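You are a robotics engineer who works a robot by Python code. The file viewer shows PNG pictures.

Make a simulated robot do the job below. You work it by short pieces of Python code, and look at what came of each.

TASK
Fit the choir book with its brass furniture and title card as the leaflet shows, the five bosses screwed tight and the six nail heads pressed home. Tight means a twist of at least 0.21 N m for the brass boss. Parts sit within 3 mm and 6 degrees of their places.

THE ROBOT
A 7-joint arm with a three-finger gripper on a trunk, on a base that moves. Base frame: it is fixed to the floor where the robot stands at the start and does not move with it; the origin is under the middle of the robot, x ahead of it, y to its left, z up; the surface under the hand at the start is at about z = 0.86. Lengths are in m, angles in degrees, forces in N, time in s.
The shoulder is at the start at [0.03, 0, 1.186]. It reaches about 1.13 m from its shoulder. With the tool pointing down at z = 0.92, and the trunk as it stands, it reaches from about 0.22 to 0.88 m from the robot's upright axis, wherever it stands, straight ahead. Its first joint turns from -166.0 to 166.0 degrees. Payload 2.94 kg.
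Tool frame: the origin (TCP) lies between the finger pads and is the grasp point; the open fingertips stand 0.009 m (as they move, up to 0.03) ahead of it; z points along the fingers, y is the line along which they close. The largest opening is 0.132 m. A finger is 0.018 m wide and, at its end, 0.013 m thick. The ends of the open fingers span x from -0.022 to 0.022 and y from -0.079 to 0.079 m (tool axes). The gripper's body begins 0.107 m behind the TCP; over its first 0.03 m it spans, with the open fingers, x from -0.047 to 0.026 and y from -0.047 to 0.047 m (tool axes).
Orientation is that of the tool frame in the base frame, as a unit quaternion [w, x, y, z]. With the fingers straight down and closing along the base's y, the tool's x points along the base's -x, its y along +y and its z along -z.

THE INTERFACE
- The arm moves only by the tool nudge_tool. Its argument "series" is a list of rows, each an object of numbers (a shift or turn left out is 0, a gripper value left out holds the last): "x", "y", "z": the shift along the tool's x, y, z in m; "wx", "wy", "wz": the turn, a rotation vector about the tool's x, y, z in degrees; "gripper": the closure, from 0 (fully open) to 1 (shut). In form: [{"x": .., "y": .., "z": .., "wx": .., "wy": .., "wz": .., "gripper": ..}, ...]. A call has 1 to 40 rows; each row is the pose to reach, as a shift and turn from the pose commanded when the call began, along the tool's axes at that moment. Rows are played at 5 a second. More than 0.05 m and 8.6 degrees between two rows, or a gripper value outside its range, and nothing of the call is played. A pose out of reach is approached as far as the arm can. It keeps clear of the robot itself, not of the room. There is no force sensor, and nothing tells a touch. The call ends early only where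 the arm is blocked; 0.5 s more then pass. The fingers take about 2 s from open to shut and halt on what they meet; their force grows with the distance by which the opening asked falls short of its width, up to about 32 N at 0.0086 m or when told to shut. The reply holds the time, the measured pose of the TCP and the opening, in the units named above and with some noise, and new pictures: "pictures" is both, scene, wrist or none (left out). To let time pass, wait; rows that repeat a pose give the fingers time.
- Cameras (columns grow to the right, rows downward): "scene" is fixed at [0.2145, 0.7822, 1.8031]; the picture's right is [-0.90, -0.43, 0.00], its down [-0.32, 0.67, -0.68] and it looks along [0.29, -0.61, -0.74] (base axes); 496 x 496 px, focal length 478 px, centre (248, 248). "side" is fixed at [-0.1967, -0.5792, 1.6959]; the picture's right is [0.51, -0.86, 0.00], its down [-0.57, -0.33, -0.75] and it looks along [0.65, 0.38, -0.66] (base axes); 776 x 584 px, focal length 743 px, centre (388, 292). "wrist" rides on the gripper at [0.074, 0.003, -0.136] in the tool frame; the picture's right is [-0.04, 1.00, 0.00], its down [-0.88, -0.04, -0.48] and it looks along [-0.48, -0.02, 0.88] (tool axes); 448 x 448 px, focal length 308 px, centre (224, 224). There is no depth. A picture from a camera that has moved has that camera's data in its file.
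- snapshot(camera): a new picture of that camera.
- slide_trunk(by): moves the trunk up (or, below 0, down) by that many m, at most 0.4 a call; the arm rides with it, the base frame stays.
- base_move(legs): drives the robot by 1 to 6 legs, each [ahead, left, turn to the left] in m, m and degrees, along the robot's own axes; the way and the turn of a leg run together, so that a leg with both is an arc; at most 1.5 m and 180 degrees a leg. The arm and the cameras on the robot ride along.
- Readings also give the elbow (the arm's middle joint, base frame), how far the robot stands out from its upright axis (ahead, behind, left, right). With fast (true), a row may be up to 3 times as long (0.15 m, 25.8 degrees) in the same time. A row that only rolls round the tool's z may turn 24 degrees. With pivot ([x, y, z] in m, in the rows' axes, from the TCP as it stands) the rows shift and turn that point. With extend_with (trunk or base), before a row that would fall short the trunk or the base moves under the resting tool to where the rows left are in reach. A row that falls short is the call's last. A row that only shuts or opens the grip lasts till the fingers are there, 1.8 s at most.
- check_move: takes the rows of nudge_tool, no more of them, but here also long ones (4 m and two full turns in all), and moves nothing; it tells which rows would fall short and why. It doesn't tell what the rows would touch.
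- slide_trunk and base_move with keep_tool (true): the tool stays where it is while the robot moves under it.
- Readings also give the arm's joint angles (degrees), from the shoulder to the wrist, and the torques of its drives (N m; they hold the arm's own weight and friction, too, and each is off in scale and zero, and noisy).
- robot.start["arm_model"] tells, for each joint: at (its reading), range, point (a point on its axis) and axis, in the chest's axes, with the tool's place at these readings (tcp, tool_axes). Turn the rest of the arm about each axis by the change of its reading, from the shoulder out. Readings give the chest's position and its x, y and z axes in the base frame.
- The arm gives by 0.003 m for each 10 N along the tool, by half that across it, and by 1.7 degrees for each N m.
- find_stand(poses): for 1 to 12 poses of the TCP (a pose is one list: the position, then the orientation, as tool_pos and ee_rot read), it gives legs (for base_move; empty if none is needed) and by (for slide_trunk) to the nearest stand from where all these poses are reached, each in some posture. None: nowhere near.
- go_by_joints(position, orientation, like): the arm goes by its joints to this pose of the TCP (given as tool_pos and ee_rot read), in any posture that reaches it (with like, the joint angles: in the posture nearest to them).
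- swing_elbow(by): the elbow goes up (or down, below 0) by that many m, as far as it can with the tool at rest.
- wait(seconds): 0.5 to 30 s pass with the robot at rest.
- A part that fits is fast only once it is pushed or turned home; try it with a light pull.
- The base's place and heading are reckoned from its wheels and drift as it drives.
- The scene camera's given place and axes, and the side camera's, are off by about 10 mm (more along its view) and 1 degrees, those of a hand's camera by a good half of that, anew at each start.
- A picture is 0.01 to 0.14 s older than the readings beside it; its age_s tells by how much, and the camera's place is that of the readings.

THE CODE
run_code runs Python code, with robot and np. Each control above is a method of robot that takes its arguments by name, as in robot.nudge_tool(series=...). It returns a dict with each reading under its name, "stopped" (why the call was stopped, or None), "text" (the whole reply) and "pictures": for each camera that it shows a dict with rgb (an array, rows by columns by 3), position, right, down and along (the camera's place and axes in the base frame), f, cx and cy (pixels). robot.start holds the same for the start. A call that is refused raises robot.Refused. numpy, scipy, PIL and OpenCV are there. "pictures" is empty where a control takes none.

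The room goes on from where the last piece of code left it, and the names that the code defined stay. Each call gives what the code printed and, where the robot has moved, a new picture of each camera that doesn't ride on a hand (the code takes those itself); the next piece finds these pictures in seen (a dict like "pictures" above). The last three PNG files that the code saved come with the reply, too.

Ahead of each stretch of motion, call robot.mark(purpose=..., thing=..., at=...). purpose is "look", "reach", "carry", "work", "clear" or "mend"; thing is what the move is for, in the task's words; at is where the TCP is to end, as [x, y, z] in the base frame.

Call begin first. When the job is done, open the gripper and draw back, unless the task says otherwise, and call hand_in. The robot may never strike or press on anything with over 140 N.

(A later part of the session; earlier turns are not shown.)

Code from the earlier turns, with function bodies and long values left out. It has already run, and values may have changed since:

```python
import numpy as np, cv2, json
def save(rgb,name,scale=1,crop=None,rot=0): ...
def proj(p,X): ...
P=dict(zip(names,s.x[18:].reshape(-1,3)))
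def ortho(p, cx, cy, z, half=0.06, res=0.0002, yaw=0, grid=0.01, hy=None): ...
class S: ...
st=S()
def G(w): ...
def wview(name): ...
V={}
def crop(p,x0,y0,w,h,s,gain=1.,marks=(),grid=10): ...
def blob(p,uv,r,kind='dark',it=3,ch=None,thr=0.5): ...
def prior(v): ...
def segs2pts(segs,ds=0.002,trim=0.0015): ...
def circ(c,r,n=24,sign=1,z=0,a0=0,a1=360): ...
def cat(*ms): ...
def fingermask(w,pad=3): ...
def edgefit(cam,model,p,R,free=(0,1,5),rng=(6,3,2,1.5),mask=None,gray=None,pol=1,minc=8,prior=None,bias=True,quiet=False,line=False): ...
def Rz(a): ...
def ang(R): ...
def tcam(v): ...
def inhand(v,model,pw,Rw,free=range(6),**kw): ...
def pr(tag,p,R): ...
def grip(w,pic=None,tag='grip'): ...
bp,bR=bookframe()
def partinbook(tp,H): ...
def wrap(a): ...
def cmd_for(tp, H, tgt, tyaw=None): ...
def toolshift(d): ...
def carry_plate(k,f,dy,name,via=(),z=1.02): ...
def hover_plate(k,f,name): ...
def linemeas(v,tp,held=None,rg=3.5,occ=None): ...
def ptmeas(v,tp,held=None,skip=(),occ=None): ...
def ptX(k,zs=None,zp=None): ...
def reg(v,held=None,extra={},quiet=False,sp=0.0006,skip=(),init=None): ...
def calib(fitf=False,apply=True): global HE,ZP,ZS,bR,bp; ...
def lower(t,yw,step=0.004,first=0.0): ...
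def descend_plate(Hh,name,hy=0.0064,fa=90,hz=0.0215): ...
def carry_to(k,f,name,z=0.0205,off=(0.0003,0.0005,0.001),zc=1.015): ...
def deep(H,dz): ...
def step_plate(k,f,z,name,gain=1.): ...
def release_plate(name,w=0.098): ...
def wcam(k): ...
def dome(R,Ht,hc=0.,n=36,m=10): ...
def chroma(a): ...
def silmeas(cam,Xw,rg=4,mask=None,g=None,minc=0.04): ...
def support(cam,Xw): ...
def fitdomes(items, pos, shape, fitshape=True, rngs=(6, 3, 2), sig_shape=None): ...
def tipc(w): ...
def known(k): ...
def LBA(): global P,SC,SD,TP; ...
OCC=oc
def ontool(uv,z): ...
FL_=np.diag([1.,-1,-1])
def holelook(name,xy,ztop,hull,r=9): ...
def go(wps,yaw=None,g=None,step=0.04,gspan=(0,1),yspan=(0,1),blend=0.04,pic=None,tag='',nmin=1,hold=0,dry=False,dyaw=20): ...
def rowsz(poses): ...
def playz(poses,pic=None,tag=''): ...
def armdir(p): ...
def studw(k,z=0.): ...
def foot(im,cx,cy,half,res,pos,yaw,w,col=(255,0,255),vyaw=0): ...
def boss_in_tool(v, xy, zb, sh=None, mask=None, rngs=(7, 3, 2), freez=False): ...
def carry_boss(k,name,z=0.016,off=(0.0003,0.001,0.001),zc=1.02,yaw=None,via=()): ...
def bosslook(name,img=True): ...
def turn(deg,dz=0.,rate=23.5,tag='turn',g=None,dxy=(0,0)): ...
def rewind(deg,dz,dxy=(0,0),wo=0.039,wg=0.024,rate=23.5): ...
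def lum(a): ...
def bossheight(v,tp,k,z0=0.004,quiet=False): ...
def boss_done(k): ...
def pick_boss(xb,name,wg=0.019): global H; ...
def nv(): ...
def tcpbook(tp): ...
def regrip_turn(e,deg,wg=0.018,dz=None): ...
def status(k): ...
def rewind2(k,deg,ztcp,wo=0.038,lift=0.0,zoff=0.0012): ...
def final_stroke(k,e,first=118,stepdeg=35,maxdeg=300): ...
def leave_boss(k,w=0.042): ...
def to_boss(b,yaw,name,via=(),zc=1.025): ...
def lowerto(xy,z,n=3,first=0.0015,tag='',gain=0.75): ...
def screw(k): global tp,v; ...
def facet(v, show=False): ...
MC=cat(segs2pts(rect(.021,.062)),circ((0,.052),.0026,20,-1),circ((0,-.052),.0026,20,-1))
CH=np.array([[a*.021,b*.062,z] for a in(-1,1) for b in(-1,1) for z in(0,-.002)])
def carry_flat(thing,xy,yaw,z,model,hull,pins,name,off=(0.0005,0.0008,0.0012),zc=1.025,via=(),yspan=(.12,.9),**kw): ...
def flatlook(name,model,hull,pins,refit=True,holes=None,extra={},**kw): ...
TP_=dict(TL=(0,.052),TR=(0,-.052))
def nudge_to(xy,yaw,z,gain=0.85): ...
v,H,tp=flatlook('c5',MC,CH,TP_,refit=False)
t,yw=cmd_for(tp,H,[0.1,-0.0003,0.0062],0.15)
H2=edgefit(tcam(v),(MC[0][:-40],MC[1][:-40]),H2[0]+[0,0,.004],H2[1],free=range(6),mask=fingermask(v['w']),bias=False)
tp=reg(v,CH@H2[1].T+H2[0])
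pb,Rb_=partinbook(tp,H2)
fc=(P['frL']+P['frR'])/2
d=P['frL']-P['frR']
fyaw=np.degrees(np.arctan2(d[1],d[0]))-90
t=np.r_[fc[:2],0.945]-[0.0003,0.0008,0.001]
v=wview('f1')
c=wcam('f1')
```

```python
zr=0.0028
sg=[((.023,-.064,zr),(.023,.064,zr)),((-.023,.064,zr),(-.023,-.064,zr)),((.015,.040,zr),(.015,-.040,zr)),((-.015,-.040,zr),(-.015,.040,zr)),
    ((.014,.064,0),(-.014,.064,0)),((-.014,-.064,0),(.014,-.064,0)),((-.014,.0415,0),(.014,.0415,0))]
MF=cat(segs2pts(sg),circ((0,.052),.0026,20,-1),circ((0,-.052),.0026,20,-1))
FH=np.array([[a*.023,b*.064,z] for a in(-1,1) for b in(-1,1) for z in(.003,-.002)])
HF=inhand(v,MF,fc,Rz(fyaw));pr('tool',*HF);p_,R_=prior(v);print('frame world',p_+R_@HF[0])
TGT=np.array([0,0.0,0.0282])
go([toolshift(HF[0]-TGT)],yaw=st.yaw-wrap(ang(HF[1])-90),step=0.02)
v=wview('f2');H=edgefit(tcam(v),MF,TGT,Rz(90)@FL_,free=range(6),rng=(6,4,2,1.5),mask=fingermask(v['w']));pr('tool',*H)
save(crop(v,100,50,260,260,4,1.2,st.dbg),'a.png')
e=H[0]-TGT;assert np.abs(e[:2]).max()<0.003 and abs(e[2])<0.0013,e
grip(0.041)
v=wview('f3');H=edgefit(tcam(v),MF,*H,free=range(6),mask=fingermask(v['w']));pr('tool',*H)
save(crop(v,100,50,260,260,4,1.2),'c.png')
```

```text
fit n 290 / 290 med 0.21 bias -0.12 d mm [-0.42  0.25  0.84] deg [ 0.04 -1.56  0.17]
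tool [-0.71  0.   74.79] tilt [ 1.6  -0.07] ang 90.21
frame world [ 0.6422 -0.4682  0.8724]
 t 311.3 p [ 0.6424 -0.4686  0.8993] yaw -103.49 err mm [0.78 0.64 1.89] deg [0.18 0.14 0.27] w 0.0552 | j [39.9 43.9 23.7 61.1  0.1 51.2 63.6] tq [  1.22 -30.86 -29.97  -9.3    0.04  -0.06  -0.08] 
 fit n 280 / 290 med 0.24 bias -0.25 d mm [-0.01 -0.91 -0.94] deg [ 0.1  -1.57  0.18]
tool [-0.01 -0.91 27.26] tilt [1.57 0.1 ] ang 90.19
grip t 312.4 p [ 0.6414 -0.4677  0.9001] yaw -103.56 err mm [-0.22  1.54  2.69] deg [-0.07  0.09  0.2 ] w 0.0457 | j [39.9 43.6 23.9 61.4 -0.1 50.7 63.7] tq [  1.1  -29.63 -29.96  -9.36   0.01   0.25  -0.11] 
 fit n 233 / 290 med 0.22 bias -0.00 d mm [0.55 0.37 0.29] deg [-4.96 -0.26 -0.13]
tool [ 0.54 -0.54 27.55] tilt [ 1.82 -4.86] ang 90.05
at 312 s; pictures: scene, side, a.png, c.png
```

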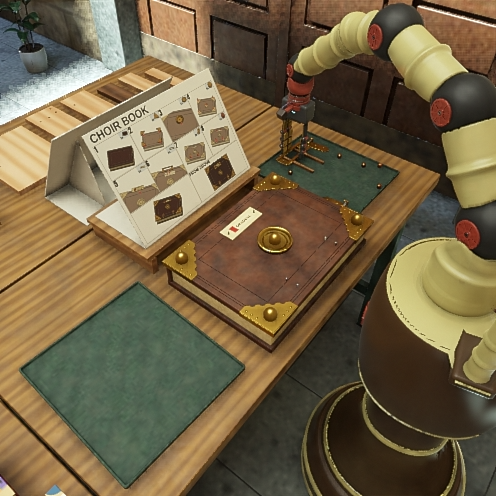

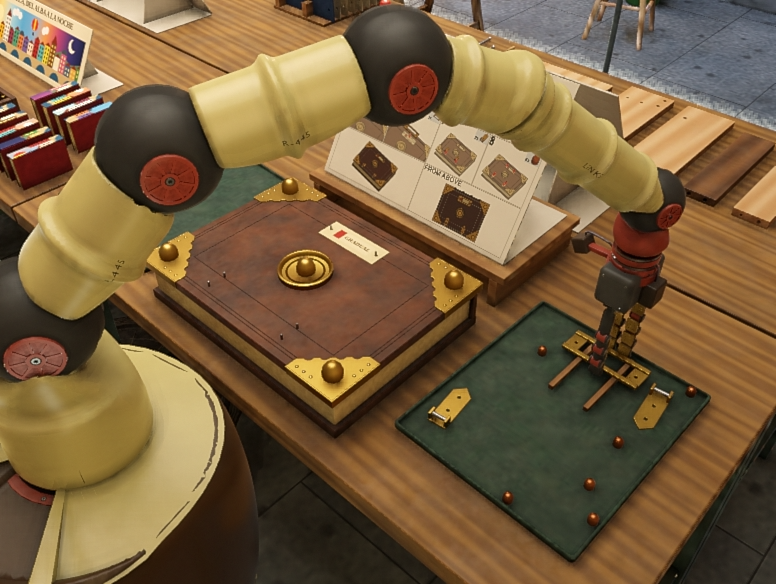

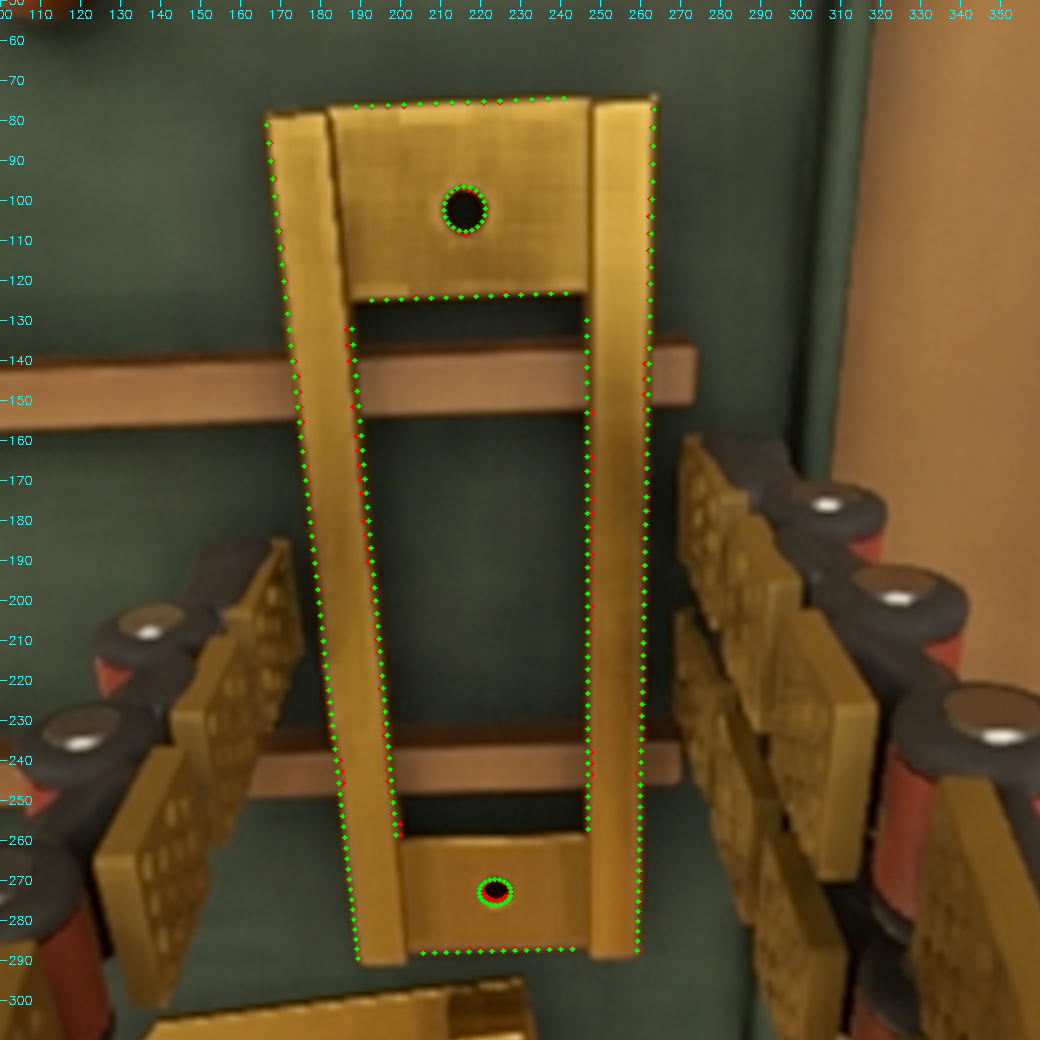

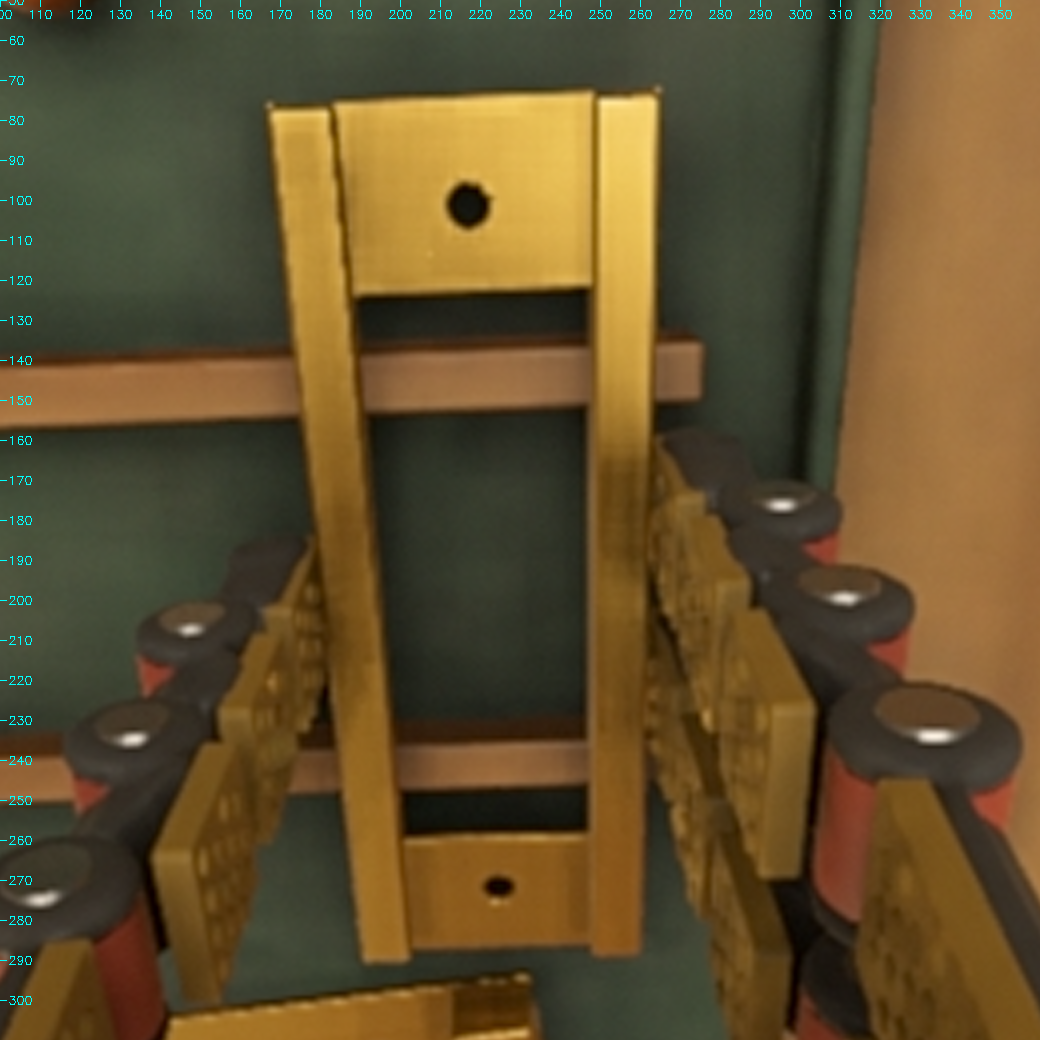

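```python
print(prior(V['f2'])[0],prior(V['f3'])[0])
MF=cat(segs2pts(sg),circ((0,.052),.0026,20,-1),circ((0,-.052),.0026,10,-1,a0=0,a1=180))
Hn=(np.array([0.0005,-0.0005,0.0273]),Rz(90)@FL_)
for k in('f2','f3'):
    H=edgefit(tcam(V[k]),MF,*Hn,free=(0,1,2,5),mask=fingermask(V[k]['w']));pr(k,*H)
t,yw=cmd_for((st.pc+[0.001,0.0016,0.001],st.Rc),H,[0.1,0,0.0145],0)
robot.mark(purpose='carry',thing='frame',at=[float(t[0]),float(t[1]),float(bp[2]+0.033)])
go([np.r_[st.pc[:2],1.035],np.r_[t[:2],1.025],t],yaw=yw,step=0.042,blend=0.03,yspan=(.12,.9))
v=wview('f4');H=edgefit(tcam(v),MF,*H,free=(0,1,5),mask=fingermask(v['w']),pol=0,rng=(2,1.5));pr('tool',*H)
v,H,tp=flatlook(v,MF,FH,TP_,refit=False)
```

```text
[ 0.6438 -0.4682  0.8995] [ 0.6424 -0.4682  0.9004]
 fit n 256 / 280 med 0.30 bias -0.35 d mm [-0.24 -0.46 -2.04] deg [ 0.    0.   -0.04]
f2 [ 0.26 -0.96 25.26] tilt [0. 0.] ang 89.96
 fit n 199 / 280 med 0.29 bias 0.09 d mm [ 0.16 -0.24 -1.35] deg [ 0.    0.   -0.15]
f3 [ 0.66 -0.74 25.95] tilt [0. 0.] ang 89.85
 t 316.9 p [ 0.6168 -0.0338  0.9826] yaw -102.59 err mm [1.5  0.05 0.15] deg [-0.09 -0.07 -0.19] w 0.0457 | j [ 3.7 10.9 33.9 94.2  0.1 40.7 98.8] tq [  0.5  -21.01 -26.2   -8.33  -0.06  -0.08   0.  ] 
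 fit n 194 / 280 med 0.19 bias -0.45 d mm [0.06 0.06 0.  ] deg [0.   0.   0.25]
tool [ 0.72 -0.68 25.95] tilt [0. 0.] ang 90.10
 reg f4 n 132 med 0.21 {} -prior [-0.42  0.26 -0.41] [0.01 0.01 0.  ] sd [0.13 0.46 0.3 ] -cmd [1.35 0.01 0.69]
in book [100.76  -1.42  14.19] tilt [-0.09 -0.03] ang -0.44
   TL hole px [216.2793 101.4325] pin px [214.0138  97.3359] hole-pin mm [ 1.16 -1.42  4.65]
   TR hole px [224.1961 272.086 ] pin px [223.5496 266.1215] hole-pin mm [ 0.36 -1.42  4.6 ]
at 317 s; pictures: scene, side, b.png
```

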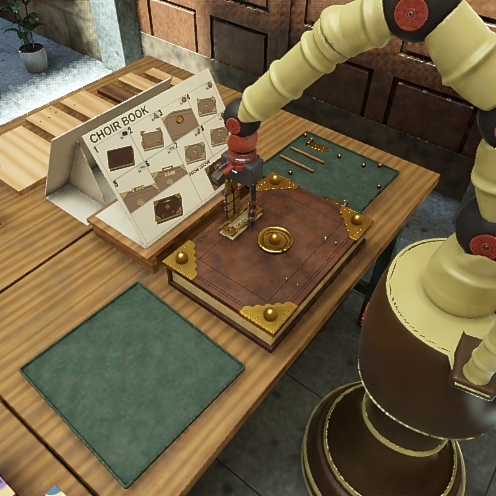

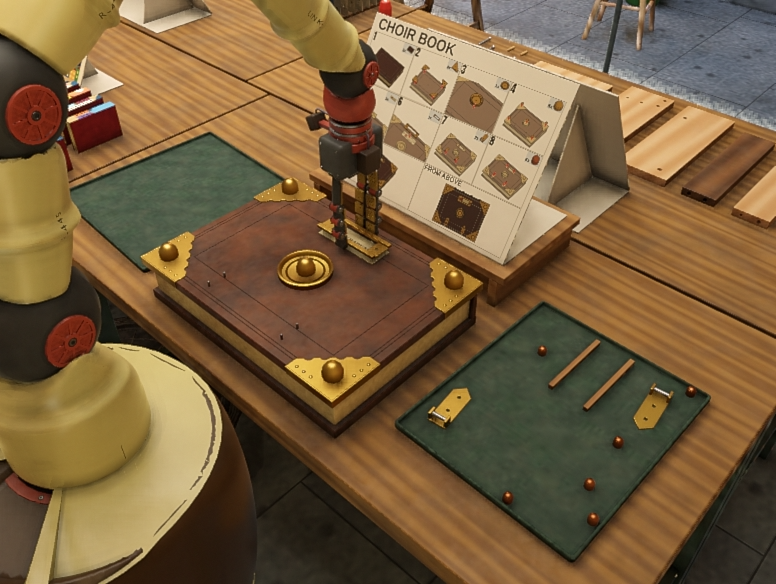

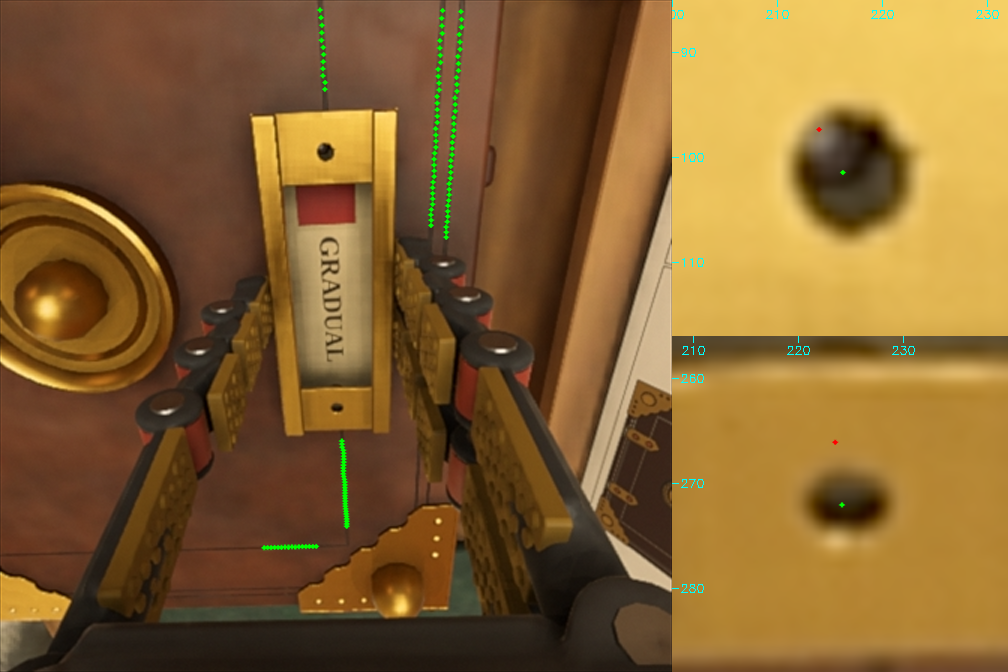

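```python
un=blob(V['f3'],(217,101),8);print(un,blob(V['f3'],(224.5,272),5))
uf=np.array([224.6,272.2])
for z in (0.025,0.026,0.027,0.028): print(z,ontool(un,z)*1000,ontool(uf,z)*1000,np.linalg.norm(ontool(un,z)-ontool(uf,z)))
z=0.0266;a,b=ontool(un,z),ontool(uf,z);d=(a-b)/np.linalg.norm(a-b)
H=(a-d*0.052,Rz(90+np.degrees(np.arctan2(d[1],d[0])))@FL_);pr('tool',*H)
v,H,tp=flatlook(v,MF,FH,TP_,refit=False)
nudge_to((0.1,0),-0.1,0.0128,0.7)
v,H,tp=flatlook('f5',MF,FH,TP_,refit=False)
```

```text
[217.0654 101.4235] [224.7843 271.6852]
0.025 [52.8208 -0.177  25.    ] [-50.659   -0.4895  25.    ] 0.10348025645326954
0.026 [52.7019 -0.2038 26.    ] [-51.4234  -0.5183  26.    ] 0.10412573500767364
0.027 [52.5829 -0.2307 27.    ] [-52.1878  -0.547   27.    ] 0.10477121356207776
0.028 [52.464  -0.2575 28.    ] [-52.9522  -0.5758  28.    ] 0.10541669211648183
tool [ 0.63 -0.38 26.6 ] tilt [0. 0.] ang 90.17
 reg f4 n 132 med 0.20 {} -prior [-0.42  0.27 -0.41] [0.01 0.01 0.  ] sd [0.13 0.46 0.3 ] -cmd [1.35 0.01 0.69]
in book [101.06  -1.5   13.54] tilt [-0.09 -0.03] ang -0.51
   TL hole px [217.0654 101.4235] pin px [214.0197  97.3422] hole-pin mm [ 1.52 -1.51  4.01]
   TR hole px [224.5721 271.5685] pin px [223.554  266.1218] hole-pin mm [ 0.6  -1.5   3.95]
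d [-0.5   1.19 -0.74] dyaw 0.41
 t 318.2 p [ 0.6147 -0.0325  0.9824] yaw -102.18 err mm [-0.1   0.16  0.69] deg [-0.16  0.02 -0.18] w 0.0457 | j [ 3.5 10.7 33.9 94.4  0.  40.7 98.5] tq [  1.3  -20.36 -26.6   -8.58   0.01   0.12  -0.05] 
 reg f5 n 131 med 0.20 {} -prior [ 0.29 -0.14  0.13] [-0.01 -0.    0.06] sd [0.13 0.45 0.29] -cmd [0.52 0.06 1.53]
in book [99.5  -0.61 13.63] tilt [-0.1   0.04] ang -0.02
   TL hole px [217.0654 101.4235] pin px [218.1248  99.0519] hole-pin mm [-0.49 -0.61  4.03]
   TR hole px [224.5721 271.5685] pin px [225.3016 267.0076] hole-pin mm [-0.52 -0.61  4.1 ]
at 318 s; pictures: scene, side, b.png
```

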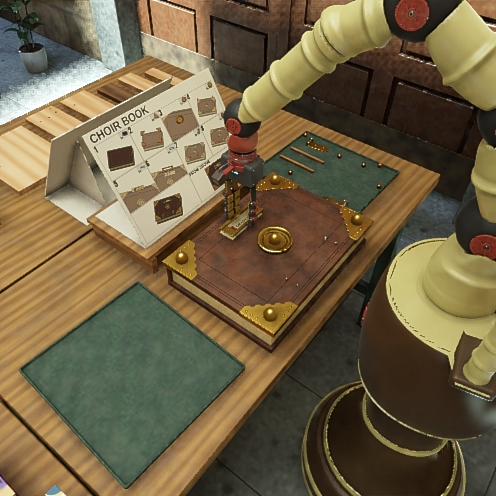

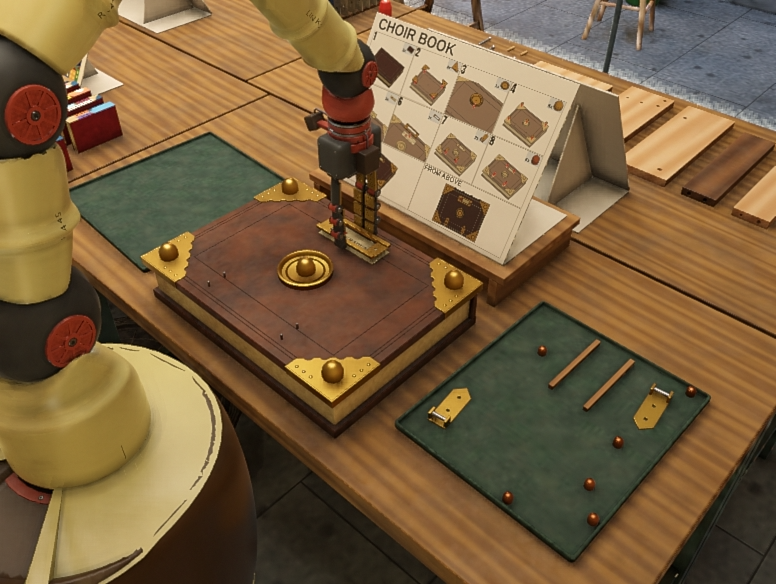

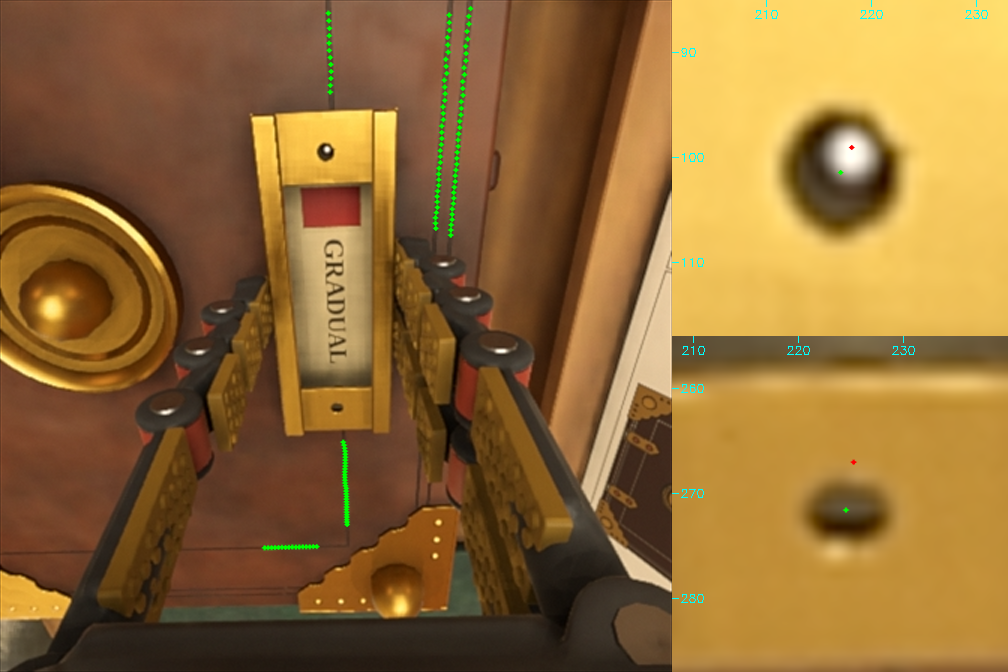

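```python
t,yw=cmd_for(tp,H,[0.1,0,0.0062],0);t[:2]=st.pc[:2]+0.45*(t[:2]-st.pc[:2]);print((t-st.pc)*1000)
go([t],step=0.0025)
v,H2,tp=flatlook('f6',MF,FH,TP_,refit=False)
```

```text
[ 0.2749  0.2207 -7.4301]
 t 319.1 p [ 0.6158 -0.031   0.9755] yaw -102.18 err mm [0.72 1.44 1.22] deg [-0.16  0.02 -0.18] w 0.0457 | j [ 3.5 11.4 34.3 94.1  0.  39.9 98.6] tq [  1.56 -21.17 -26.29  -8.24   0.05   0.02  -0.09] 
 reg f6 n 131 med 0.21 {} -prior [ 0.14 -0.07 -0.05] [-0.01  0.01  0.04] sd [0.12 0.46 0.28] -cmd [1.41 1.   1.35]
in book [100.37   0.75   6.03] tilt [-0.05  0.09] ang 0.01
   TL hole px [217.0654 101.4235] pin px [216.2439 104.0777] hole-pin mm [ 0.36  0.75 -3.62]
   TR hole px [224.5721 271.5685] pin px [224.0329 275.8104] hole-pin mm [ 0.38  0.75 -3.45]
at 319 s; pictures: scene, side, b.png
```

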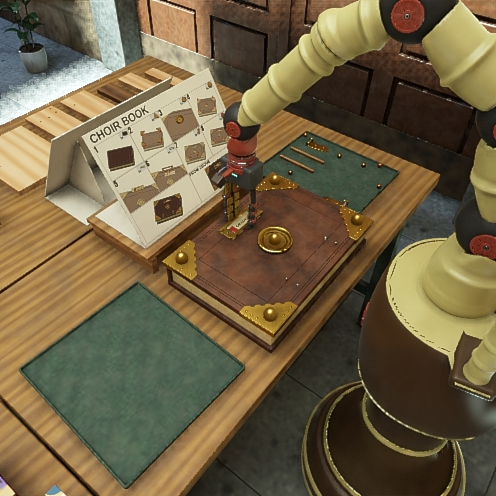

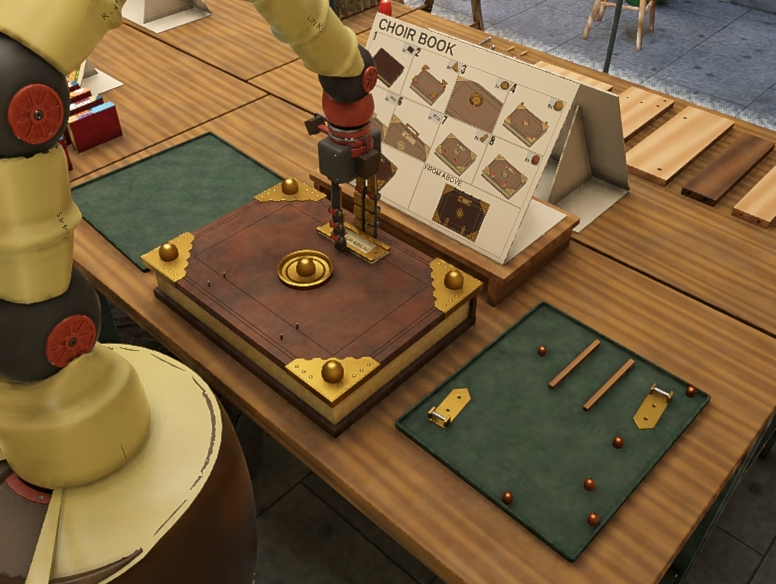

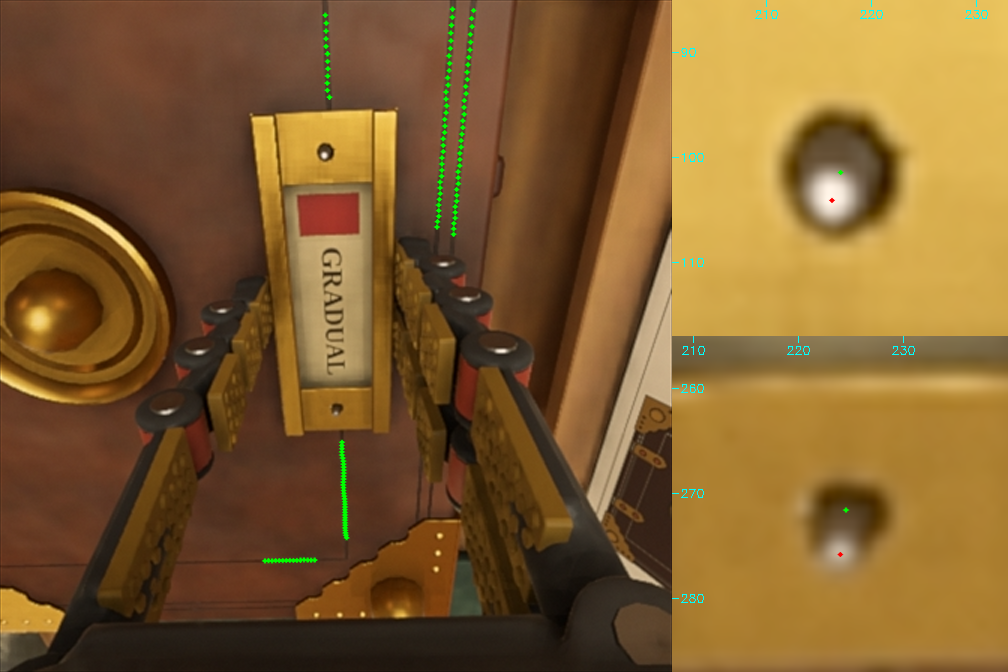

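```python
robot.mark(purpose='clear',thing='frame',at=st.p.tolist())
grip(0.056)
v=wview('f7');MFo=(MF[0][:-30],MF[1][:-30]);H2=edgefit(tcam(v),MFo,H[0]+[0,0,.003],H[1],free=(0,1,2,5),mask=fingermask(v['w']),bias=False,pol=0,rng=(3,2,1.5))
tp=reg(v,FH@H2[1].T+H2[0]);pb,Rb_=partinbook(tp,H2);pr('frame in book',pb,Rb_);save(crop(v,100,50,260,260,3,1.2),'c.png')
assert pb[2]<0.0045
OCC.append(FH*[1.1,1.03,1]+[.1,0,.003])
def catchpose(k):
    a,b=P[k+'a'],P[k+'b'];d=a-b;return b.copy(),Rz(np.degrees(np.arctan2(d[1],d[0])))
pk,Rk=catchpose('k1');g1=pk+Rk@[-0.023,0,0];print(pk,ang(Rk),g1)
t=np.r_[g1[:2],0.945]-[0.0003,0.0008,0.001]
robot.mark(purpose='reach',thing='catch plate',at=[g1[0],g1[1],0.898])
go([np.r_[st.pc[:2],1.035],[0.425,-0.29,1.03],t+[0,0,0.04],t],yaw=ang(Rk),g=G(0.042),gspan=(.2,.3),step=0.048,yspan=(0.1,0.9),blend=0.03)
v=wview('k1');save(v['rgb'],'b.png',2.5)
c=wcam('k1');save(foot(ortho(c,g1[0]+0.02,g1[1],0.8655,0.07,0.00015,yaw=ang(Rk),grid=0.01),g1[0]+0.02,g1[1],.07,.00015,g1,st.yaw,.042,vyaw=ang(Rk)),'a.png')
```

```text
grip t 319.8 p [ 0.6158 -0.0317  0.9766] yaw -102.18 err mm [0.72 0.74 2.32] deg [-0.07  0.09 -0.18] w 0.0561 | j [ 3.4 11.4 34.2 94.1 -0.1 40.1 98.7] tq [  1.07 -20.13 -25.83  -8.35   0.01   0.03  -0.07] 
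 fit n 229 / 250 med 0.16 bias 0.00 d mm [-0.22  0.07  4.81] deg [0.   0.   0.08]
 reg f7 n 133 med 0.20 {} -prior [-0.24  0.18 -0.35] [0.   0.01 0.02] sd [0.12 0.46 0.29] -cmd [1.41 0.58 1.78]
frame in book [100.51   0.11  -1.35] tilt [-0.01  0.07] ang -0.08
[ 0.4373 -0.3041  0.8655] -5.7664409961443805 [ 0.4145 -0.3018  0.8655]
 t 324.2 p [ 0.4148 -0.302   0.9453] yaw -5.85 err mm [0.64 0.56 1.3 ] deg [ 0.1  -0.23 -0.08] w 0.042 | j [ 42.3   3.5  39.8 105.6   0.5  30.8 -36.9] tq [  0.97 -16.78 -23.2   -6.72   0.     0.08  -0.07]
at 324 s; pictures: scene, side, c.png, b.png, a.png
```

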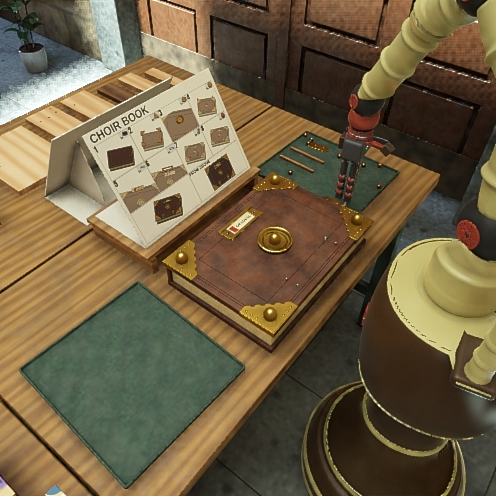

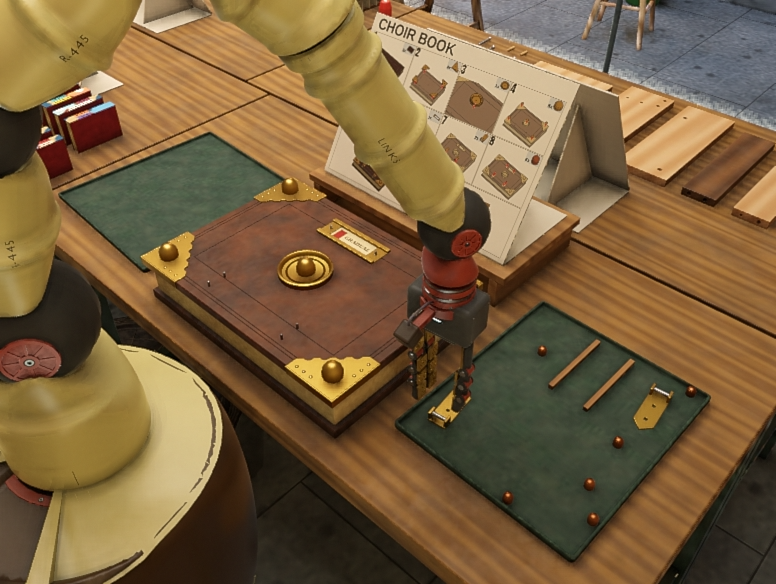

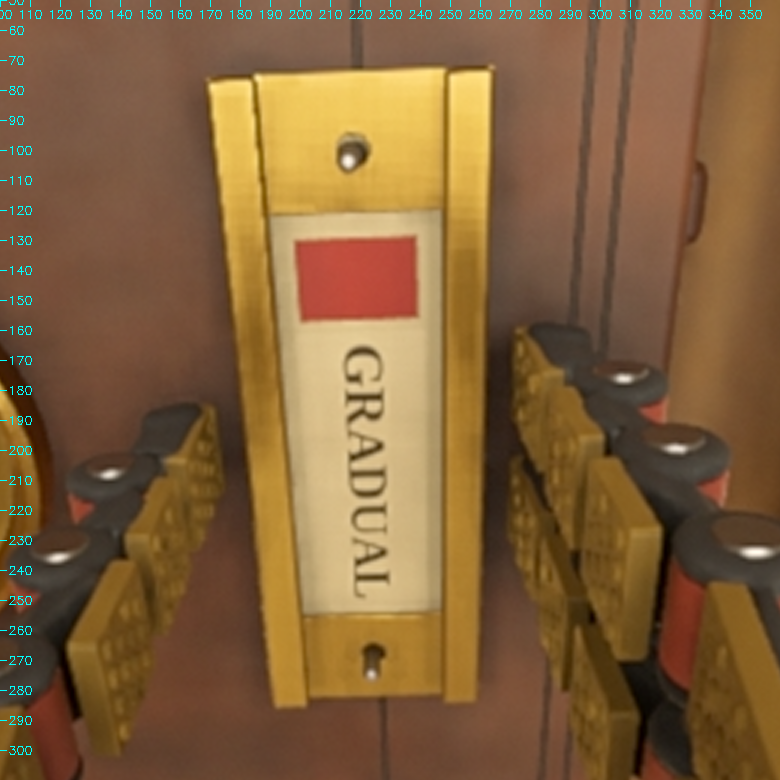

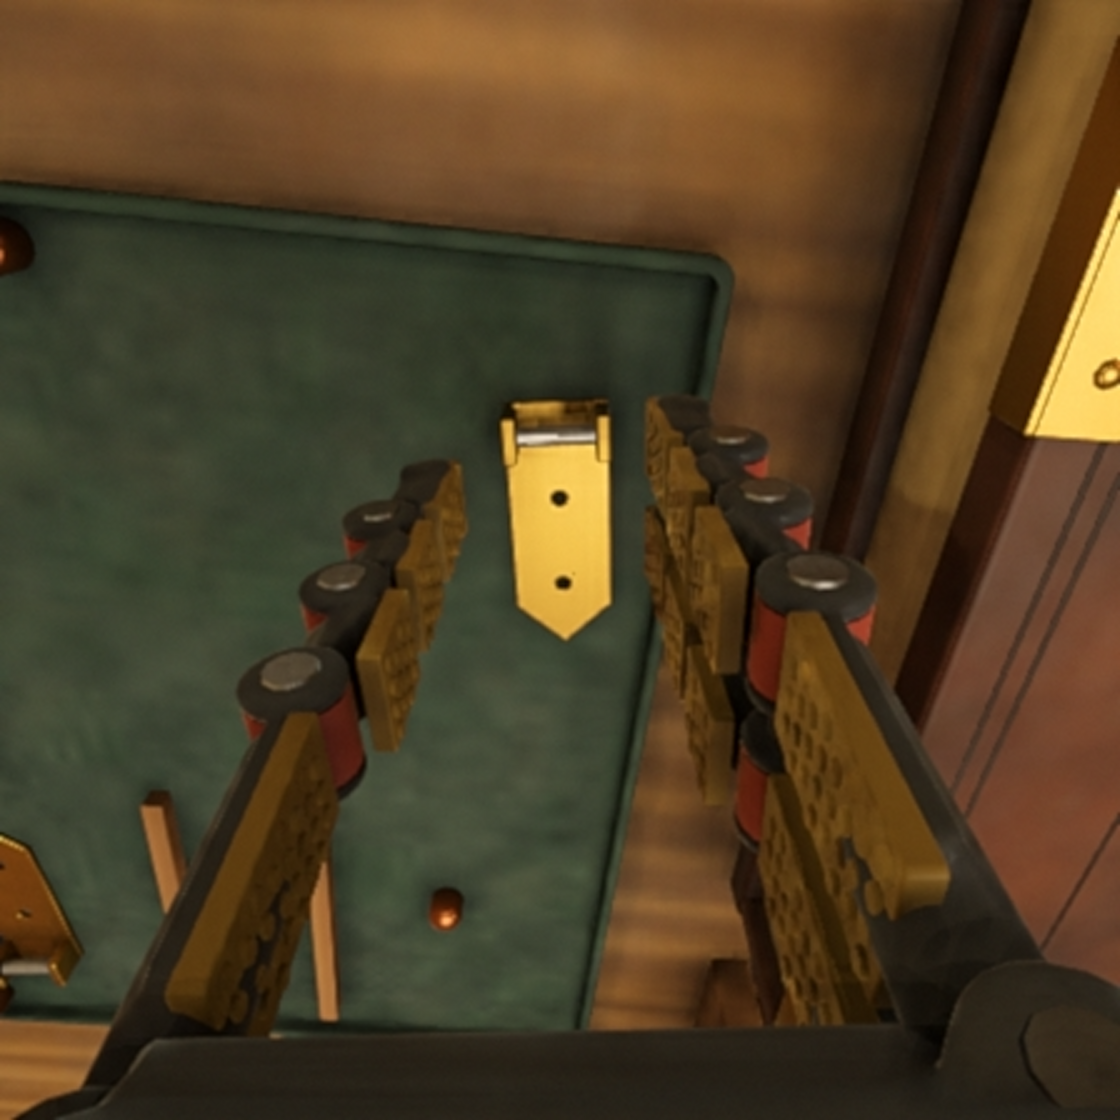

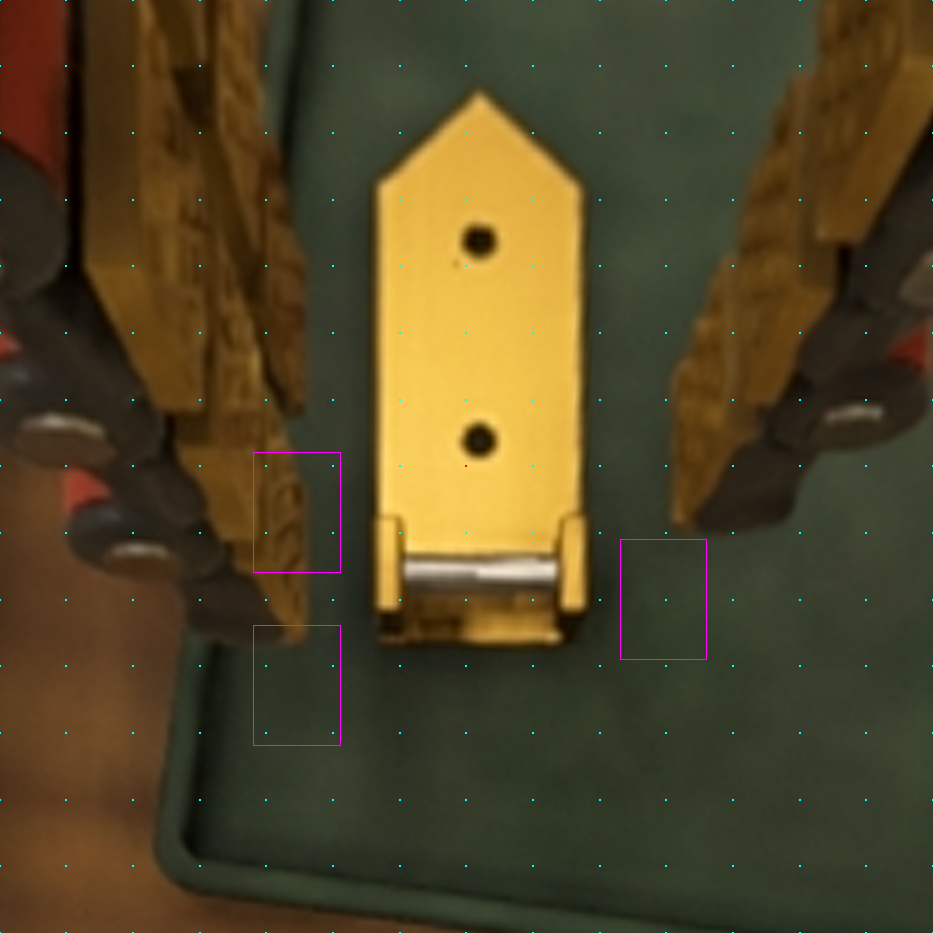

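```python
import inspect
v=V['k1']
save(v['rgb'],'a.png',2)
print(pk,Rk,g1, st.p, st.pc, st.yaw, st.w, st.j)
```

```text
[ 0.4373 -0.3041  0.8655] [[ 0.9949  0.1005  0.    ]
 [-0.1005  0.9949 -0.    ]
 [-0.      0.      1.    ]] [ 0.4145 -0.3018  0.8655] [ 0.4148 -0.302   0.9453] [ 0.4142 -0.3026  0.944 ] -5.766440996144382 0.042 [ 42.3   3.5  39.8 105.6   0.5  30.8 -36.9]
at 324 s; pictures: a.png
```

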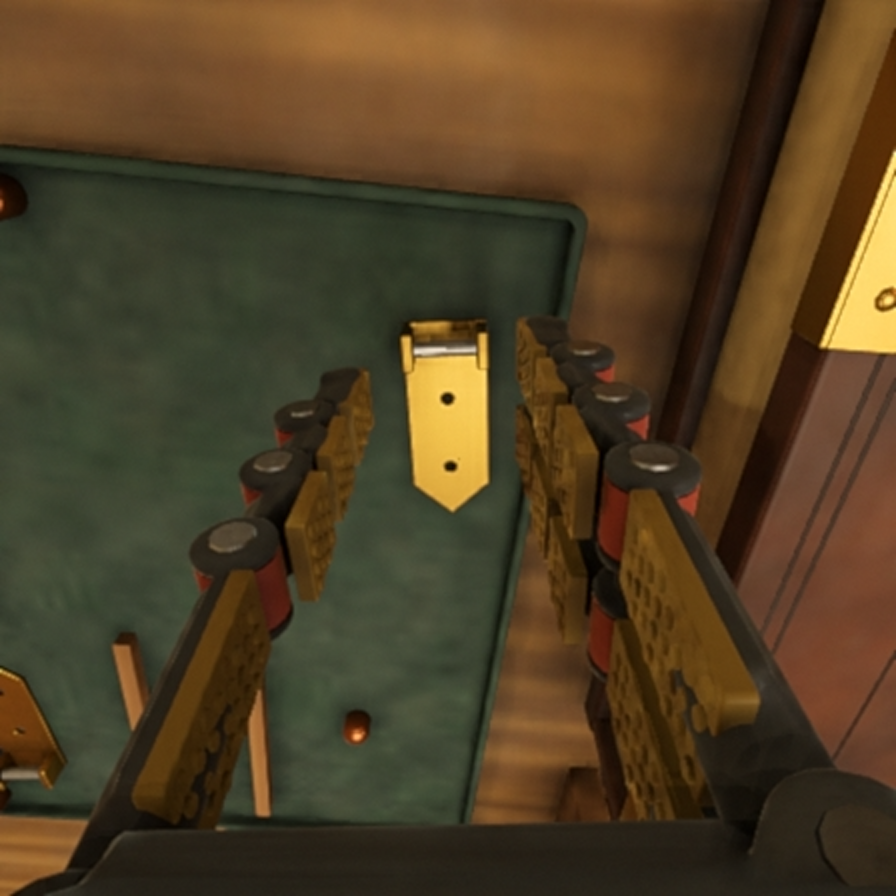

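```python
def catchmodel(hw=0.015,xs=0.038,xt=0.052,rh=0.0026,x0=-0.012):
    segs=[((x0,-hw),(xs,-hw)),((xs,-hw),(xt,0)),((xt,0),(xs,hw)),((xs,hw),(x0,hw))]
    return cat(segs2pts(segs,ds=0.0015),circ((0,0),rh,12,-1),circ((0.03,0),rh,12,-1))
CM=catchmodel()
c=wcam('k1')
p1,R1=edgefit(c,CM,pk,Rk,free=(0,1,2,5),mask=fingermask(v['w']),rng=(8,4,2,1.5))
pr('k1',p1,R1)
a=crop(v,190,145,70,120,8,1,st.dbg)
p2,R2=edgefit(c,CM,pk,Rk,free=(0,1,5),mask=fingermask(v['w']),rng=(8,4,2,1.5))
pr('k1',p2,R2)
mk=[]
for x in (-0.030,-0.016):
    for y in (-0.015,-0.011,0.011,0.015):
        for z,col in ((0,(255,0,0)),(0.012,(0,0,255))):
            mk.append((*proj(c,p2+R2@[x,y,z]),col))
b=crop(v,190,145,70,120,8,1,mk)
save(np.hstack([a,b]),'a.png')
print(prior(v)[0], ang(prior(v)[1]))
```

```text
fit n 116 / 116 med 0.07 bias 0.22 d mm [ 1.12  0.02 -0.74] deg [ 0.    0.   -0.15]
k1 [ 438.47 -304.04  864.75] tilt [0. 0.] ang -5.92
 fit n 116 / 116 med 0.06 bias 0.16 d mm [0.73 0.08 0.  ] deg [ 0.    0.   -0.15]
k1 [ 438.07 -303.99  865.5 ] tilt [0. 0.] ang -5.91
[ 0.4144 -0.3018  0.9449] 174.1414046133288
at 324 s; pictures: a.png
```

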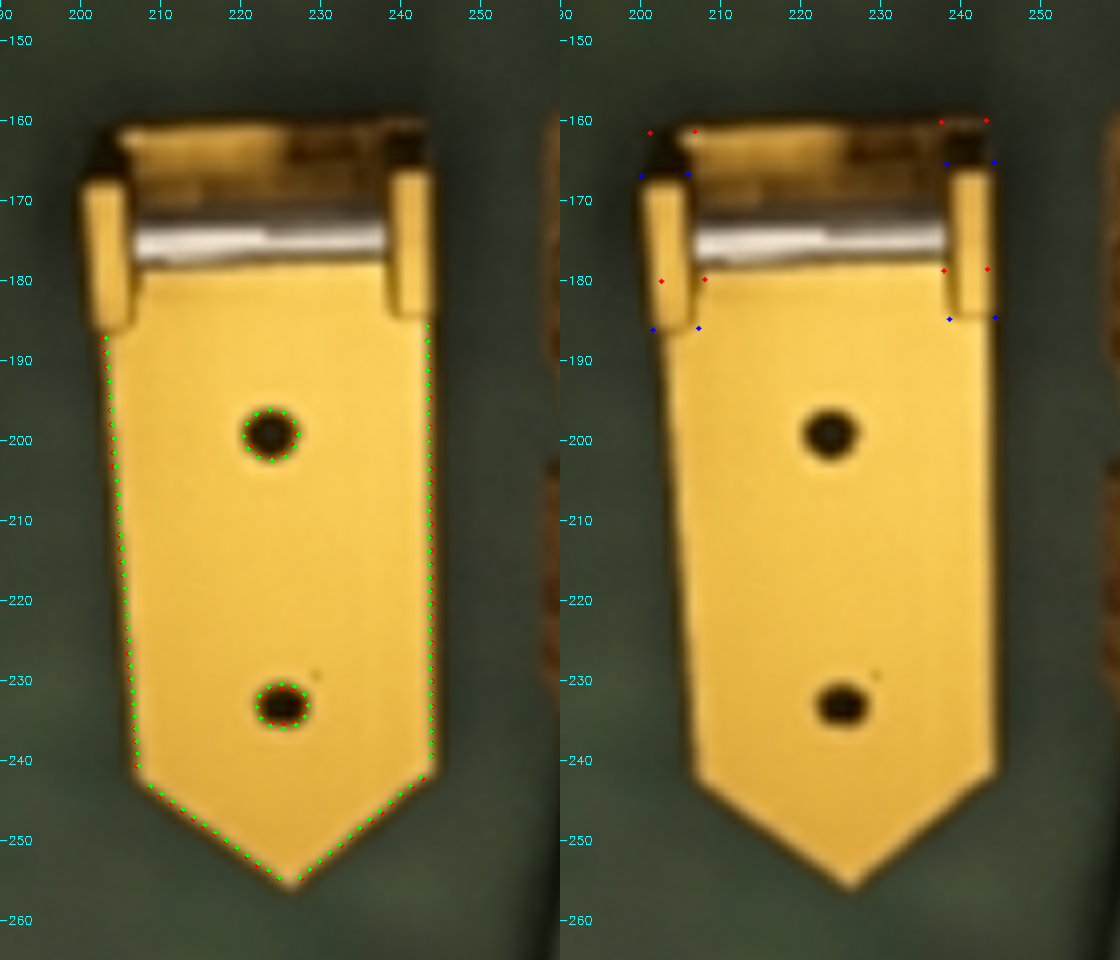

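```python
g1=p2+R2@[-0.023,0,0]
tp0=prior(v)[0]
t=st.pc+np.r_[g1[:2]-tp0[:2]-[0.0004,0],0];t[2]=0.8970
print(t)
robot.mark(purpose='reach',thing='catch plate',at=[float(x) for x in t])
go([t],yaw=-5.85,step=0.02)
v=wview('k1b')
Hk=inhand(v,CM,p2,R2,free=(0,1,2,5),rng=(6,3,2,1.5));pr('tool',*Hk)
print('lug in tool',Hk[0]+Hk[1]@[-0.023,0,0], tipc(st.w))
save(crop(v,0,0,448,448,2,1,st.dbg,grid=0),'a.png')
```

```text
[ 0.4145 -0.3024  0.897 ]
 t 325.2 p [ 0.4133 -0.3028  0.8976] yaw -5.85 err mm [-1.22 -0.38  0.6 ] deg [ 0.1  -0.23  0.01] w 0.042 | j [ 42.4   7.7  42.6 103.9   0.6  25.4 -37. ] tq [  0.26 -16.99 -22.41  -6.16   0.03   0.16   0.01] 
 fit n 115 / 116 med 0.09 bias 0.11 d mm [ 0.52 -0.5   0.17] deg [ 0.    0.   -0.12]
tool [-23.98   0.24  32.86] tilt [-0.25  0.15] ang 179.93
lug in tool [-0.001   0.0002  0.0328] 0.0327307323229917
at 325 s; pictures: scene, side, a.png
```

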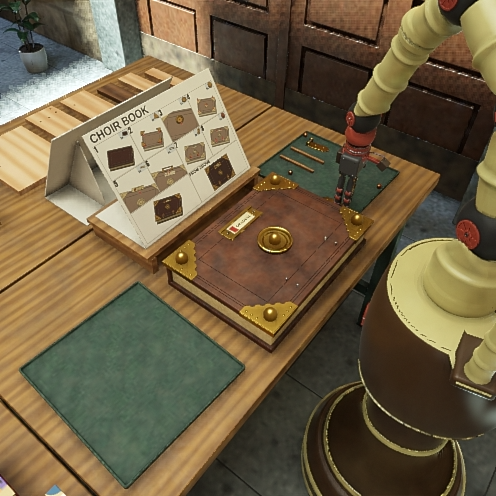

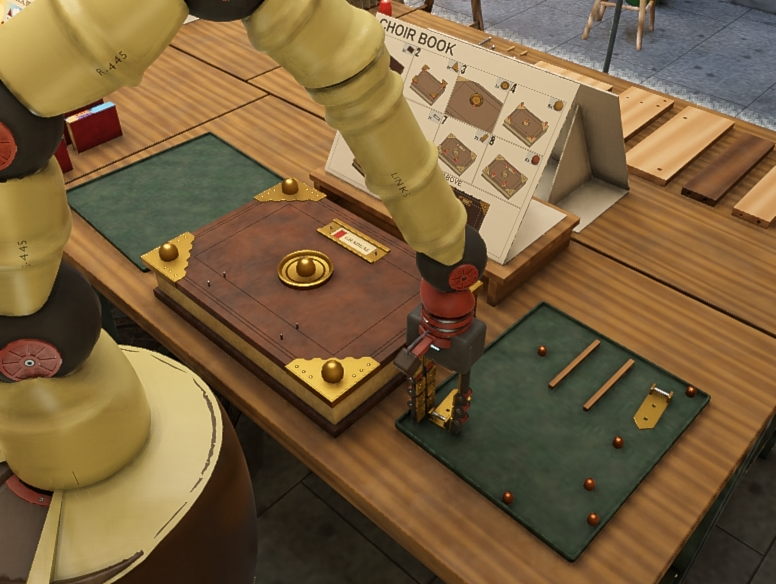

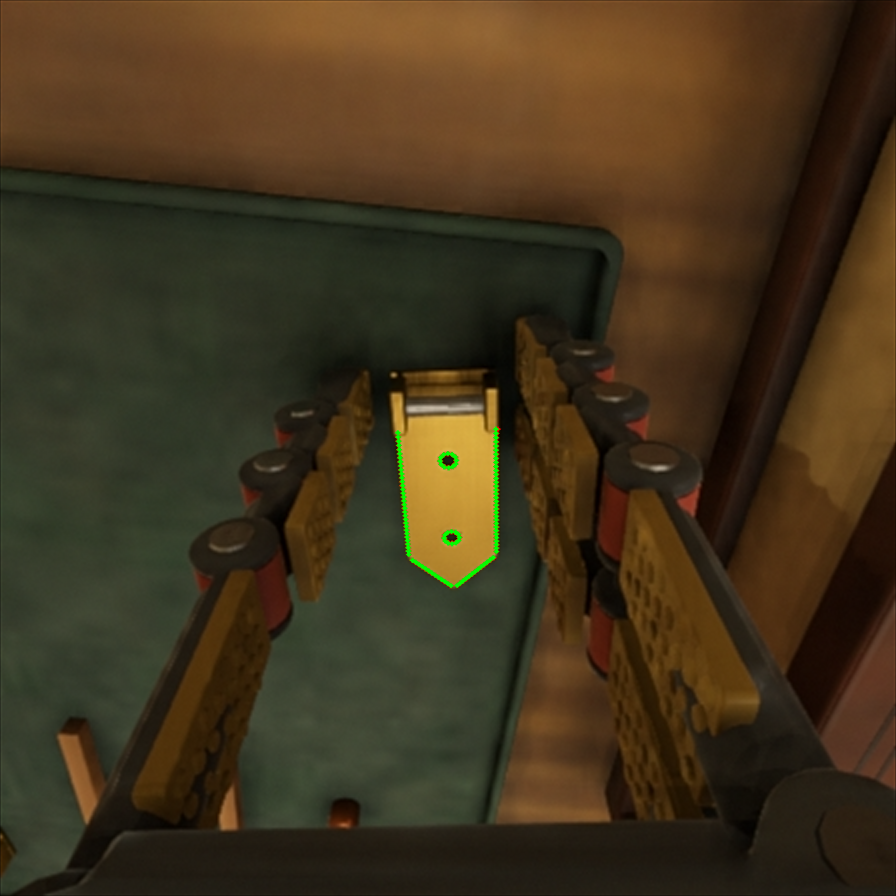

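```python
t=toolshift([-0.0006,0,0.0])
playz([(t,st.yaw,G(0.036)),(t,st.yaw,G(0.020))],tag='grip')
v=wview('k1c')
H=edgefit(tcam(v),CM,*Hk,free=(0,1,2,5),mask=fingermask(v['w']),rng=(6,3,2,1.5));pr('tool',*H)
print('lug in tool',H[0]+H[1]@[-0.023,0,0], tipc(st.w))
save(crop(v,120,130,200,200,4.5,1,st.dbg,grid=0),'a.png')
```

```text
grip t 326.6 p [ 0.415  -0.3026  0.8981] yaw -5.84 err mm [-0.11 -0.12  1.1 ] deg [0.23 0.1  0.01] w 0.0299 | j [ 42.2   8.   42.5 103.6   0.6  25.9 -36.9] tq [  1.01 -17.91 -23.1   -6.14  -0.01   0.14  -0.03] 
 fit n 84 / 116 med 0.11 bias 0.10 d mm [ 1.35 -0.51 -0.03] deg [ 0.    0.   -0.01]
tool [-22.64  -0.27  32.83] tilt [-0.25  0.15] ang 179.92
lug in tool [ 0.0004 -0.0003  0.0327] 0.0327284028757831
at 327 s; pictures: scene, side, a.png
```

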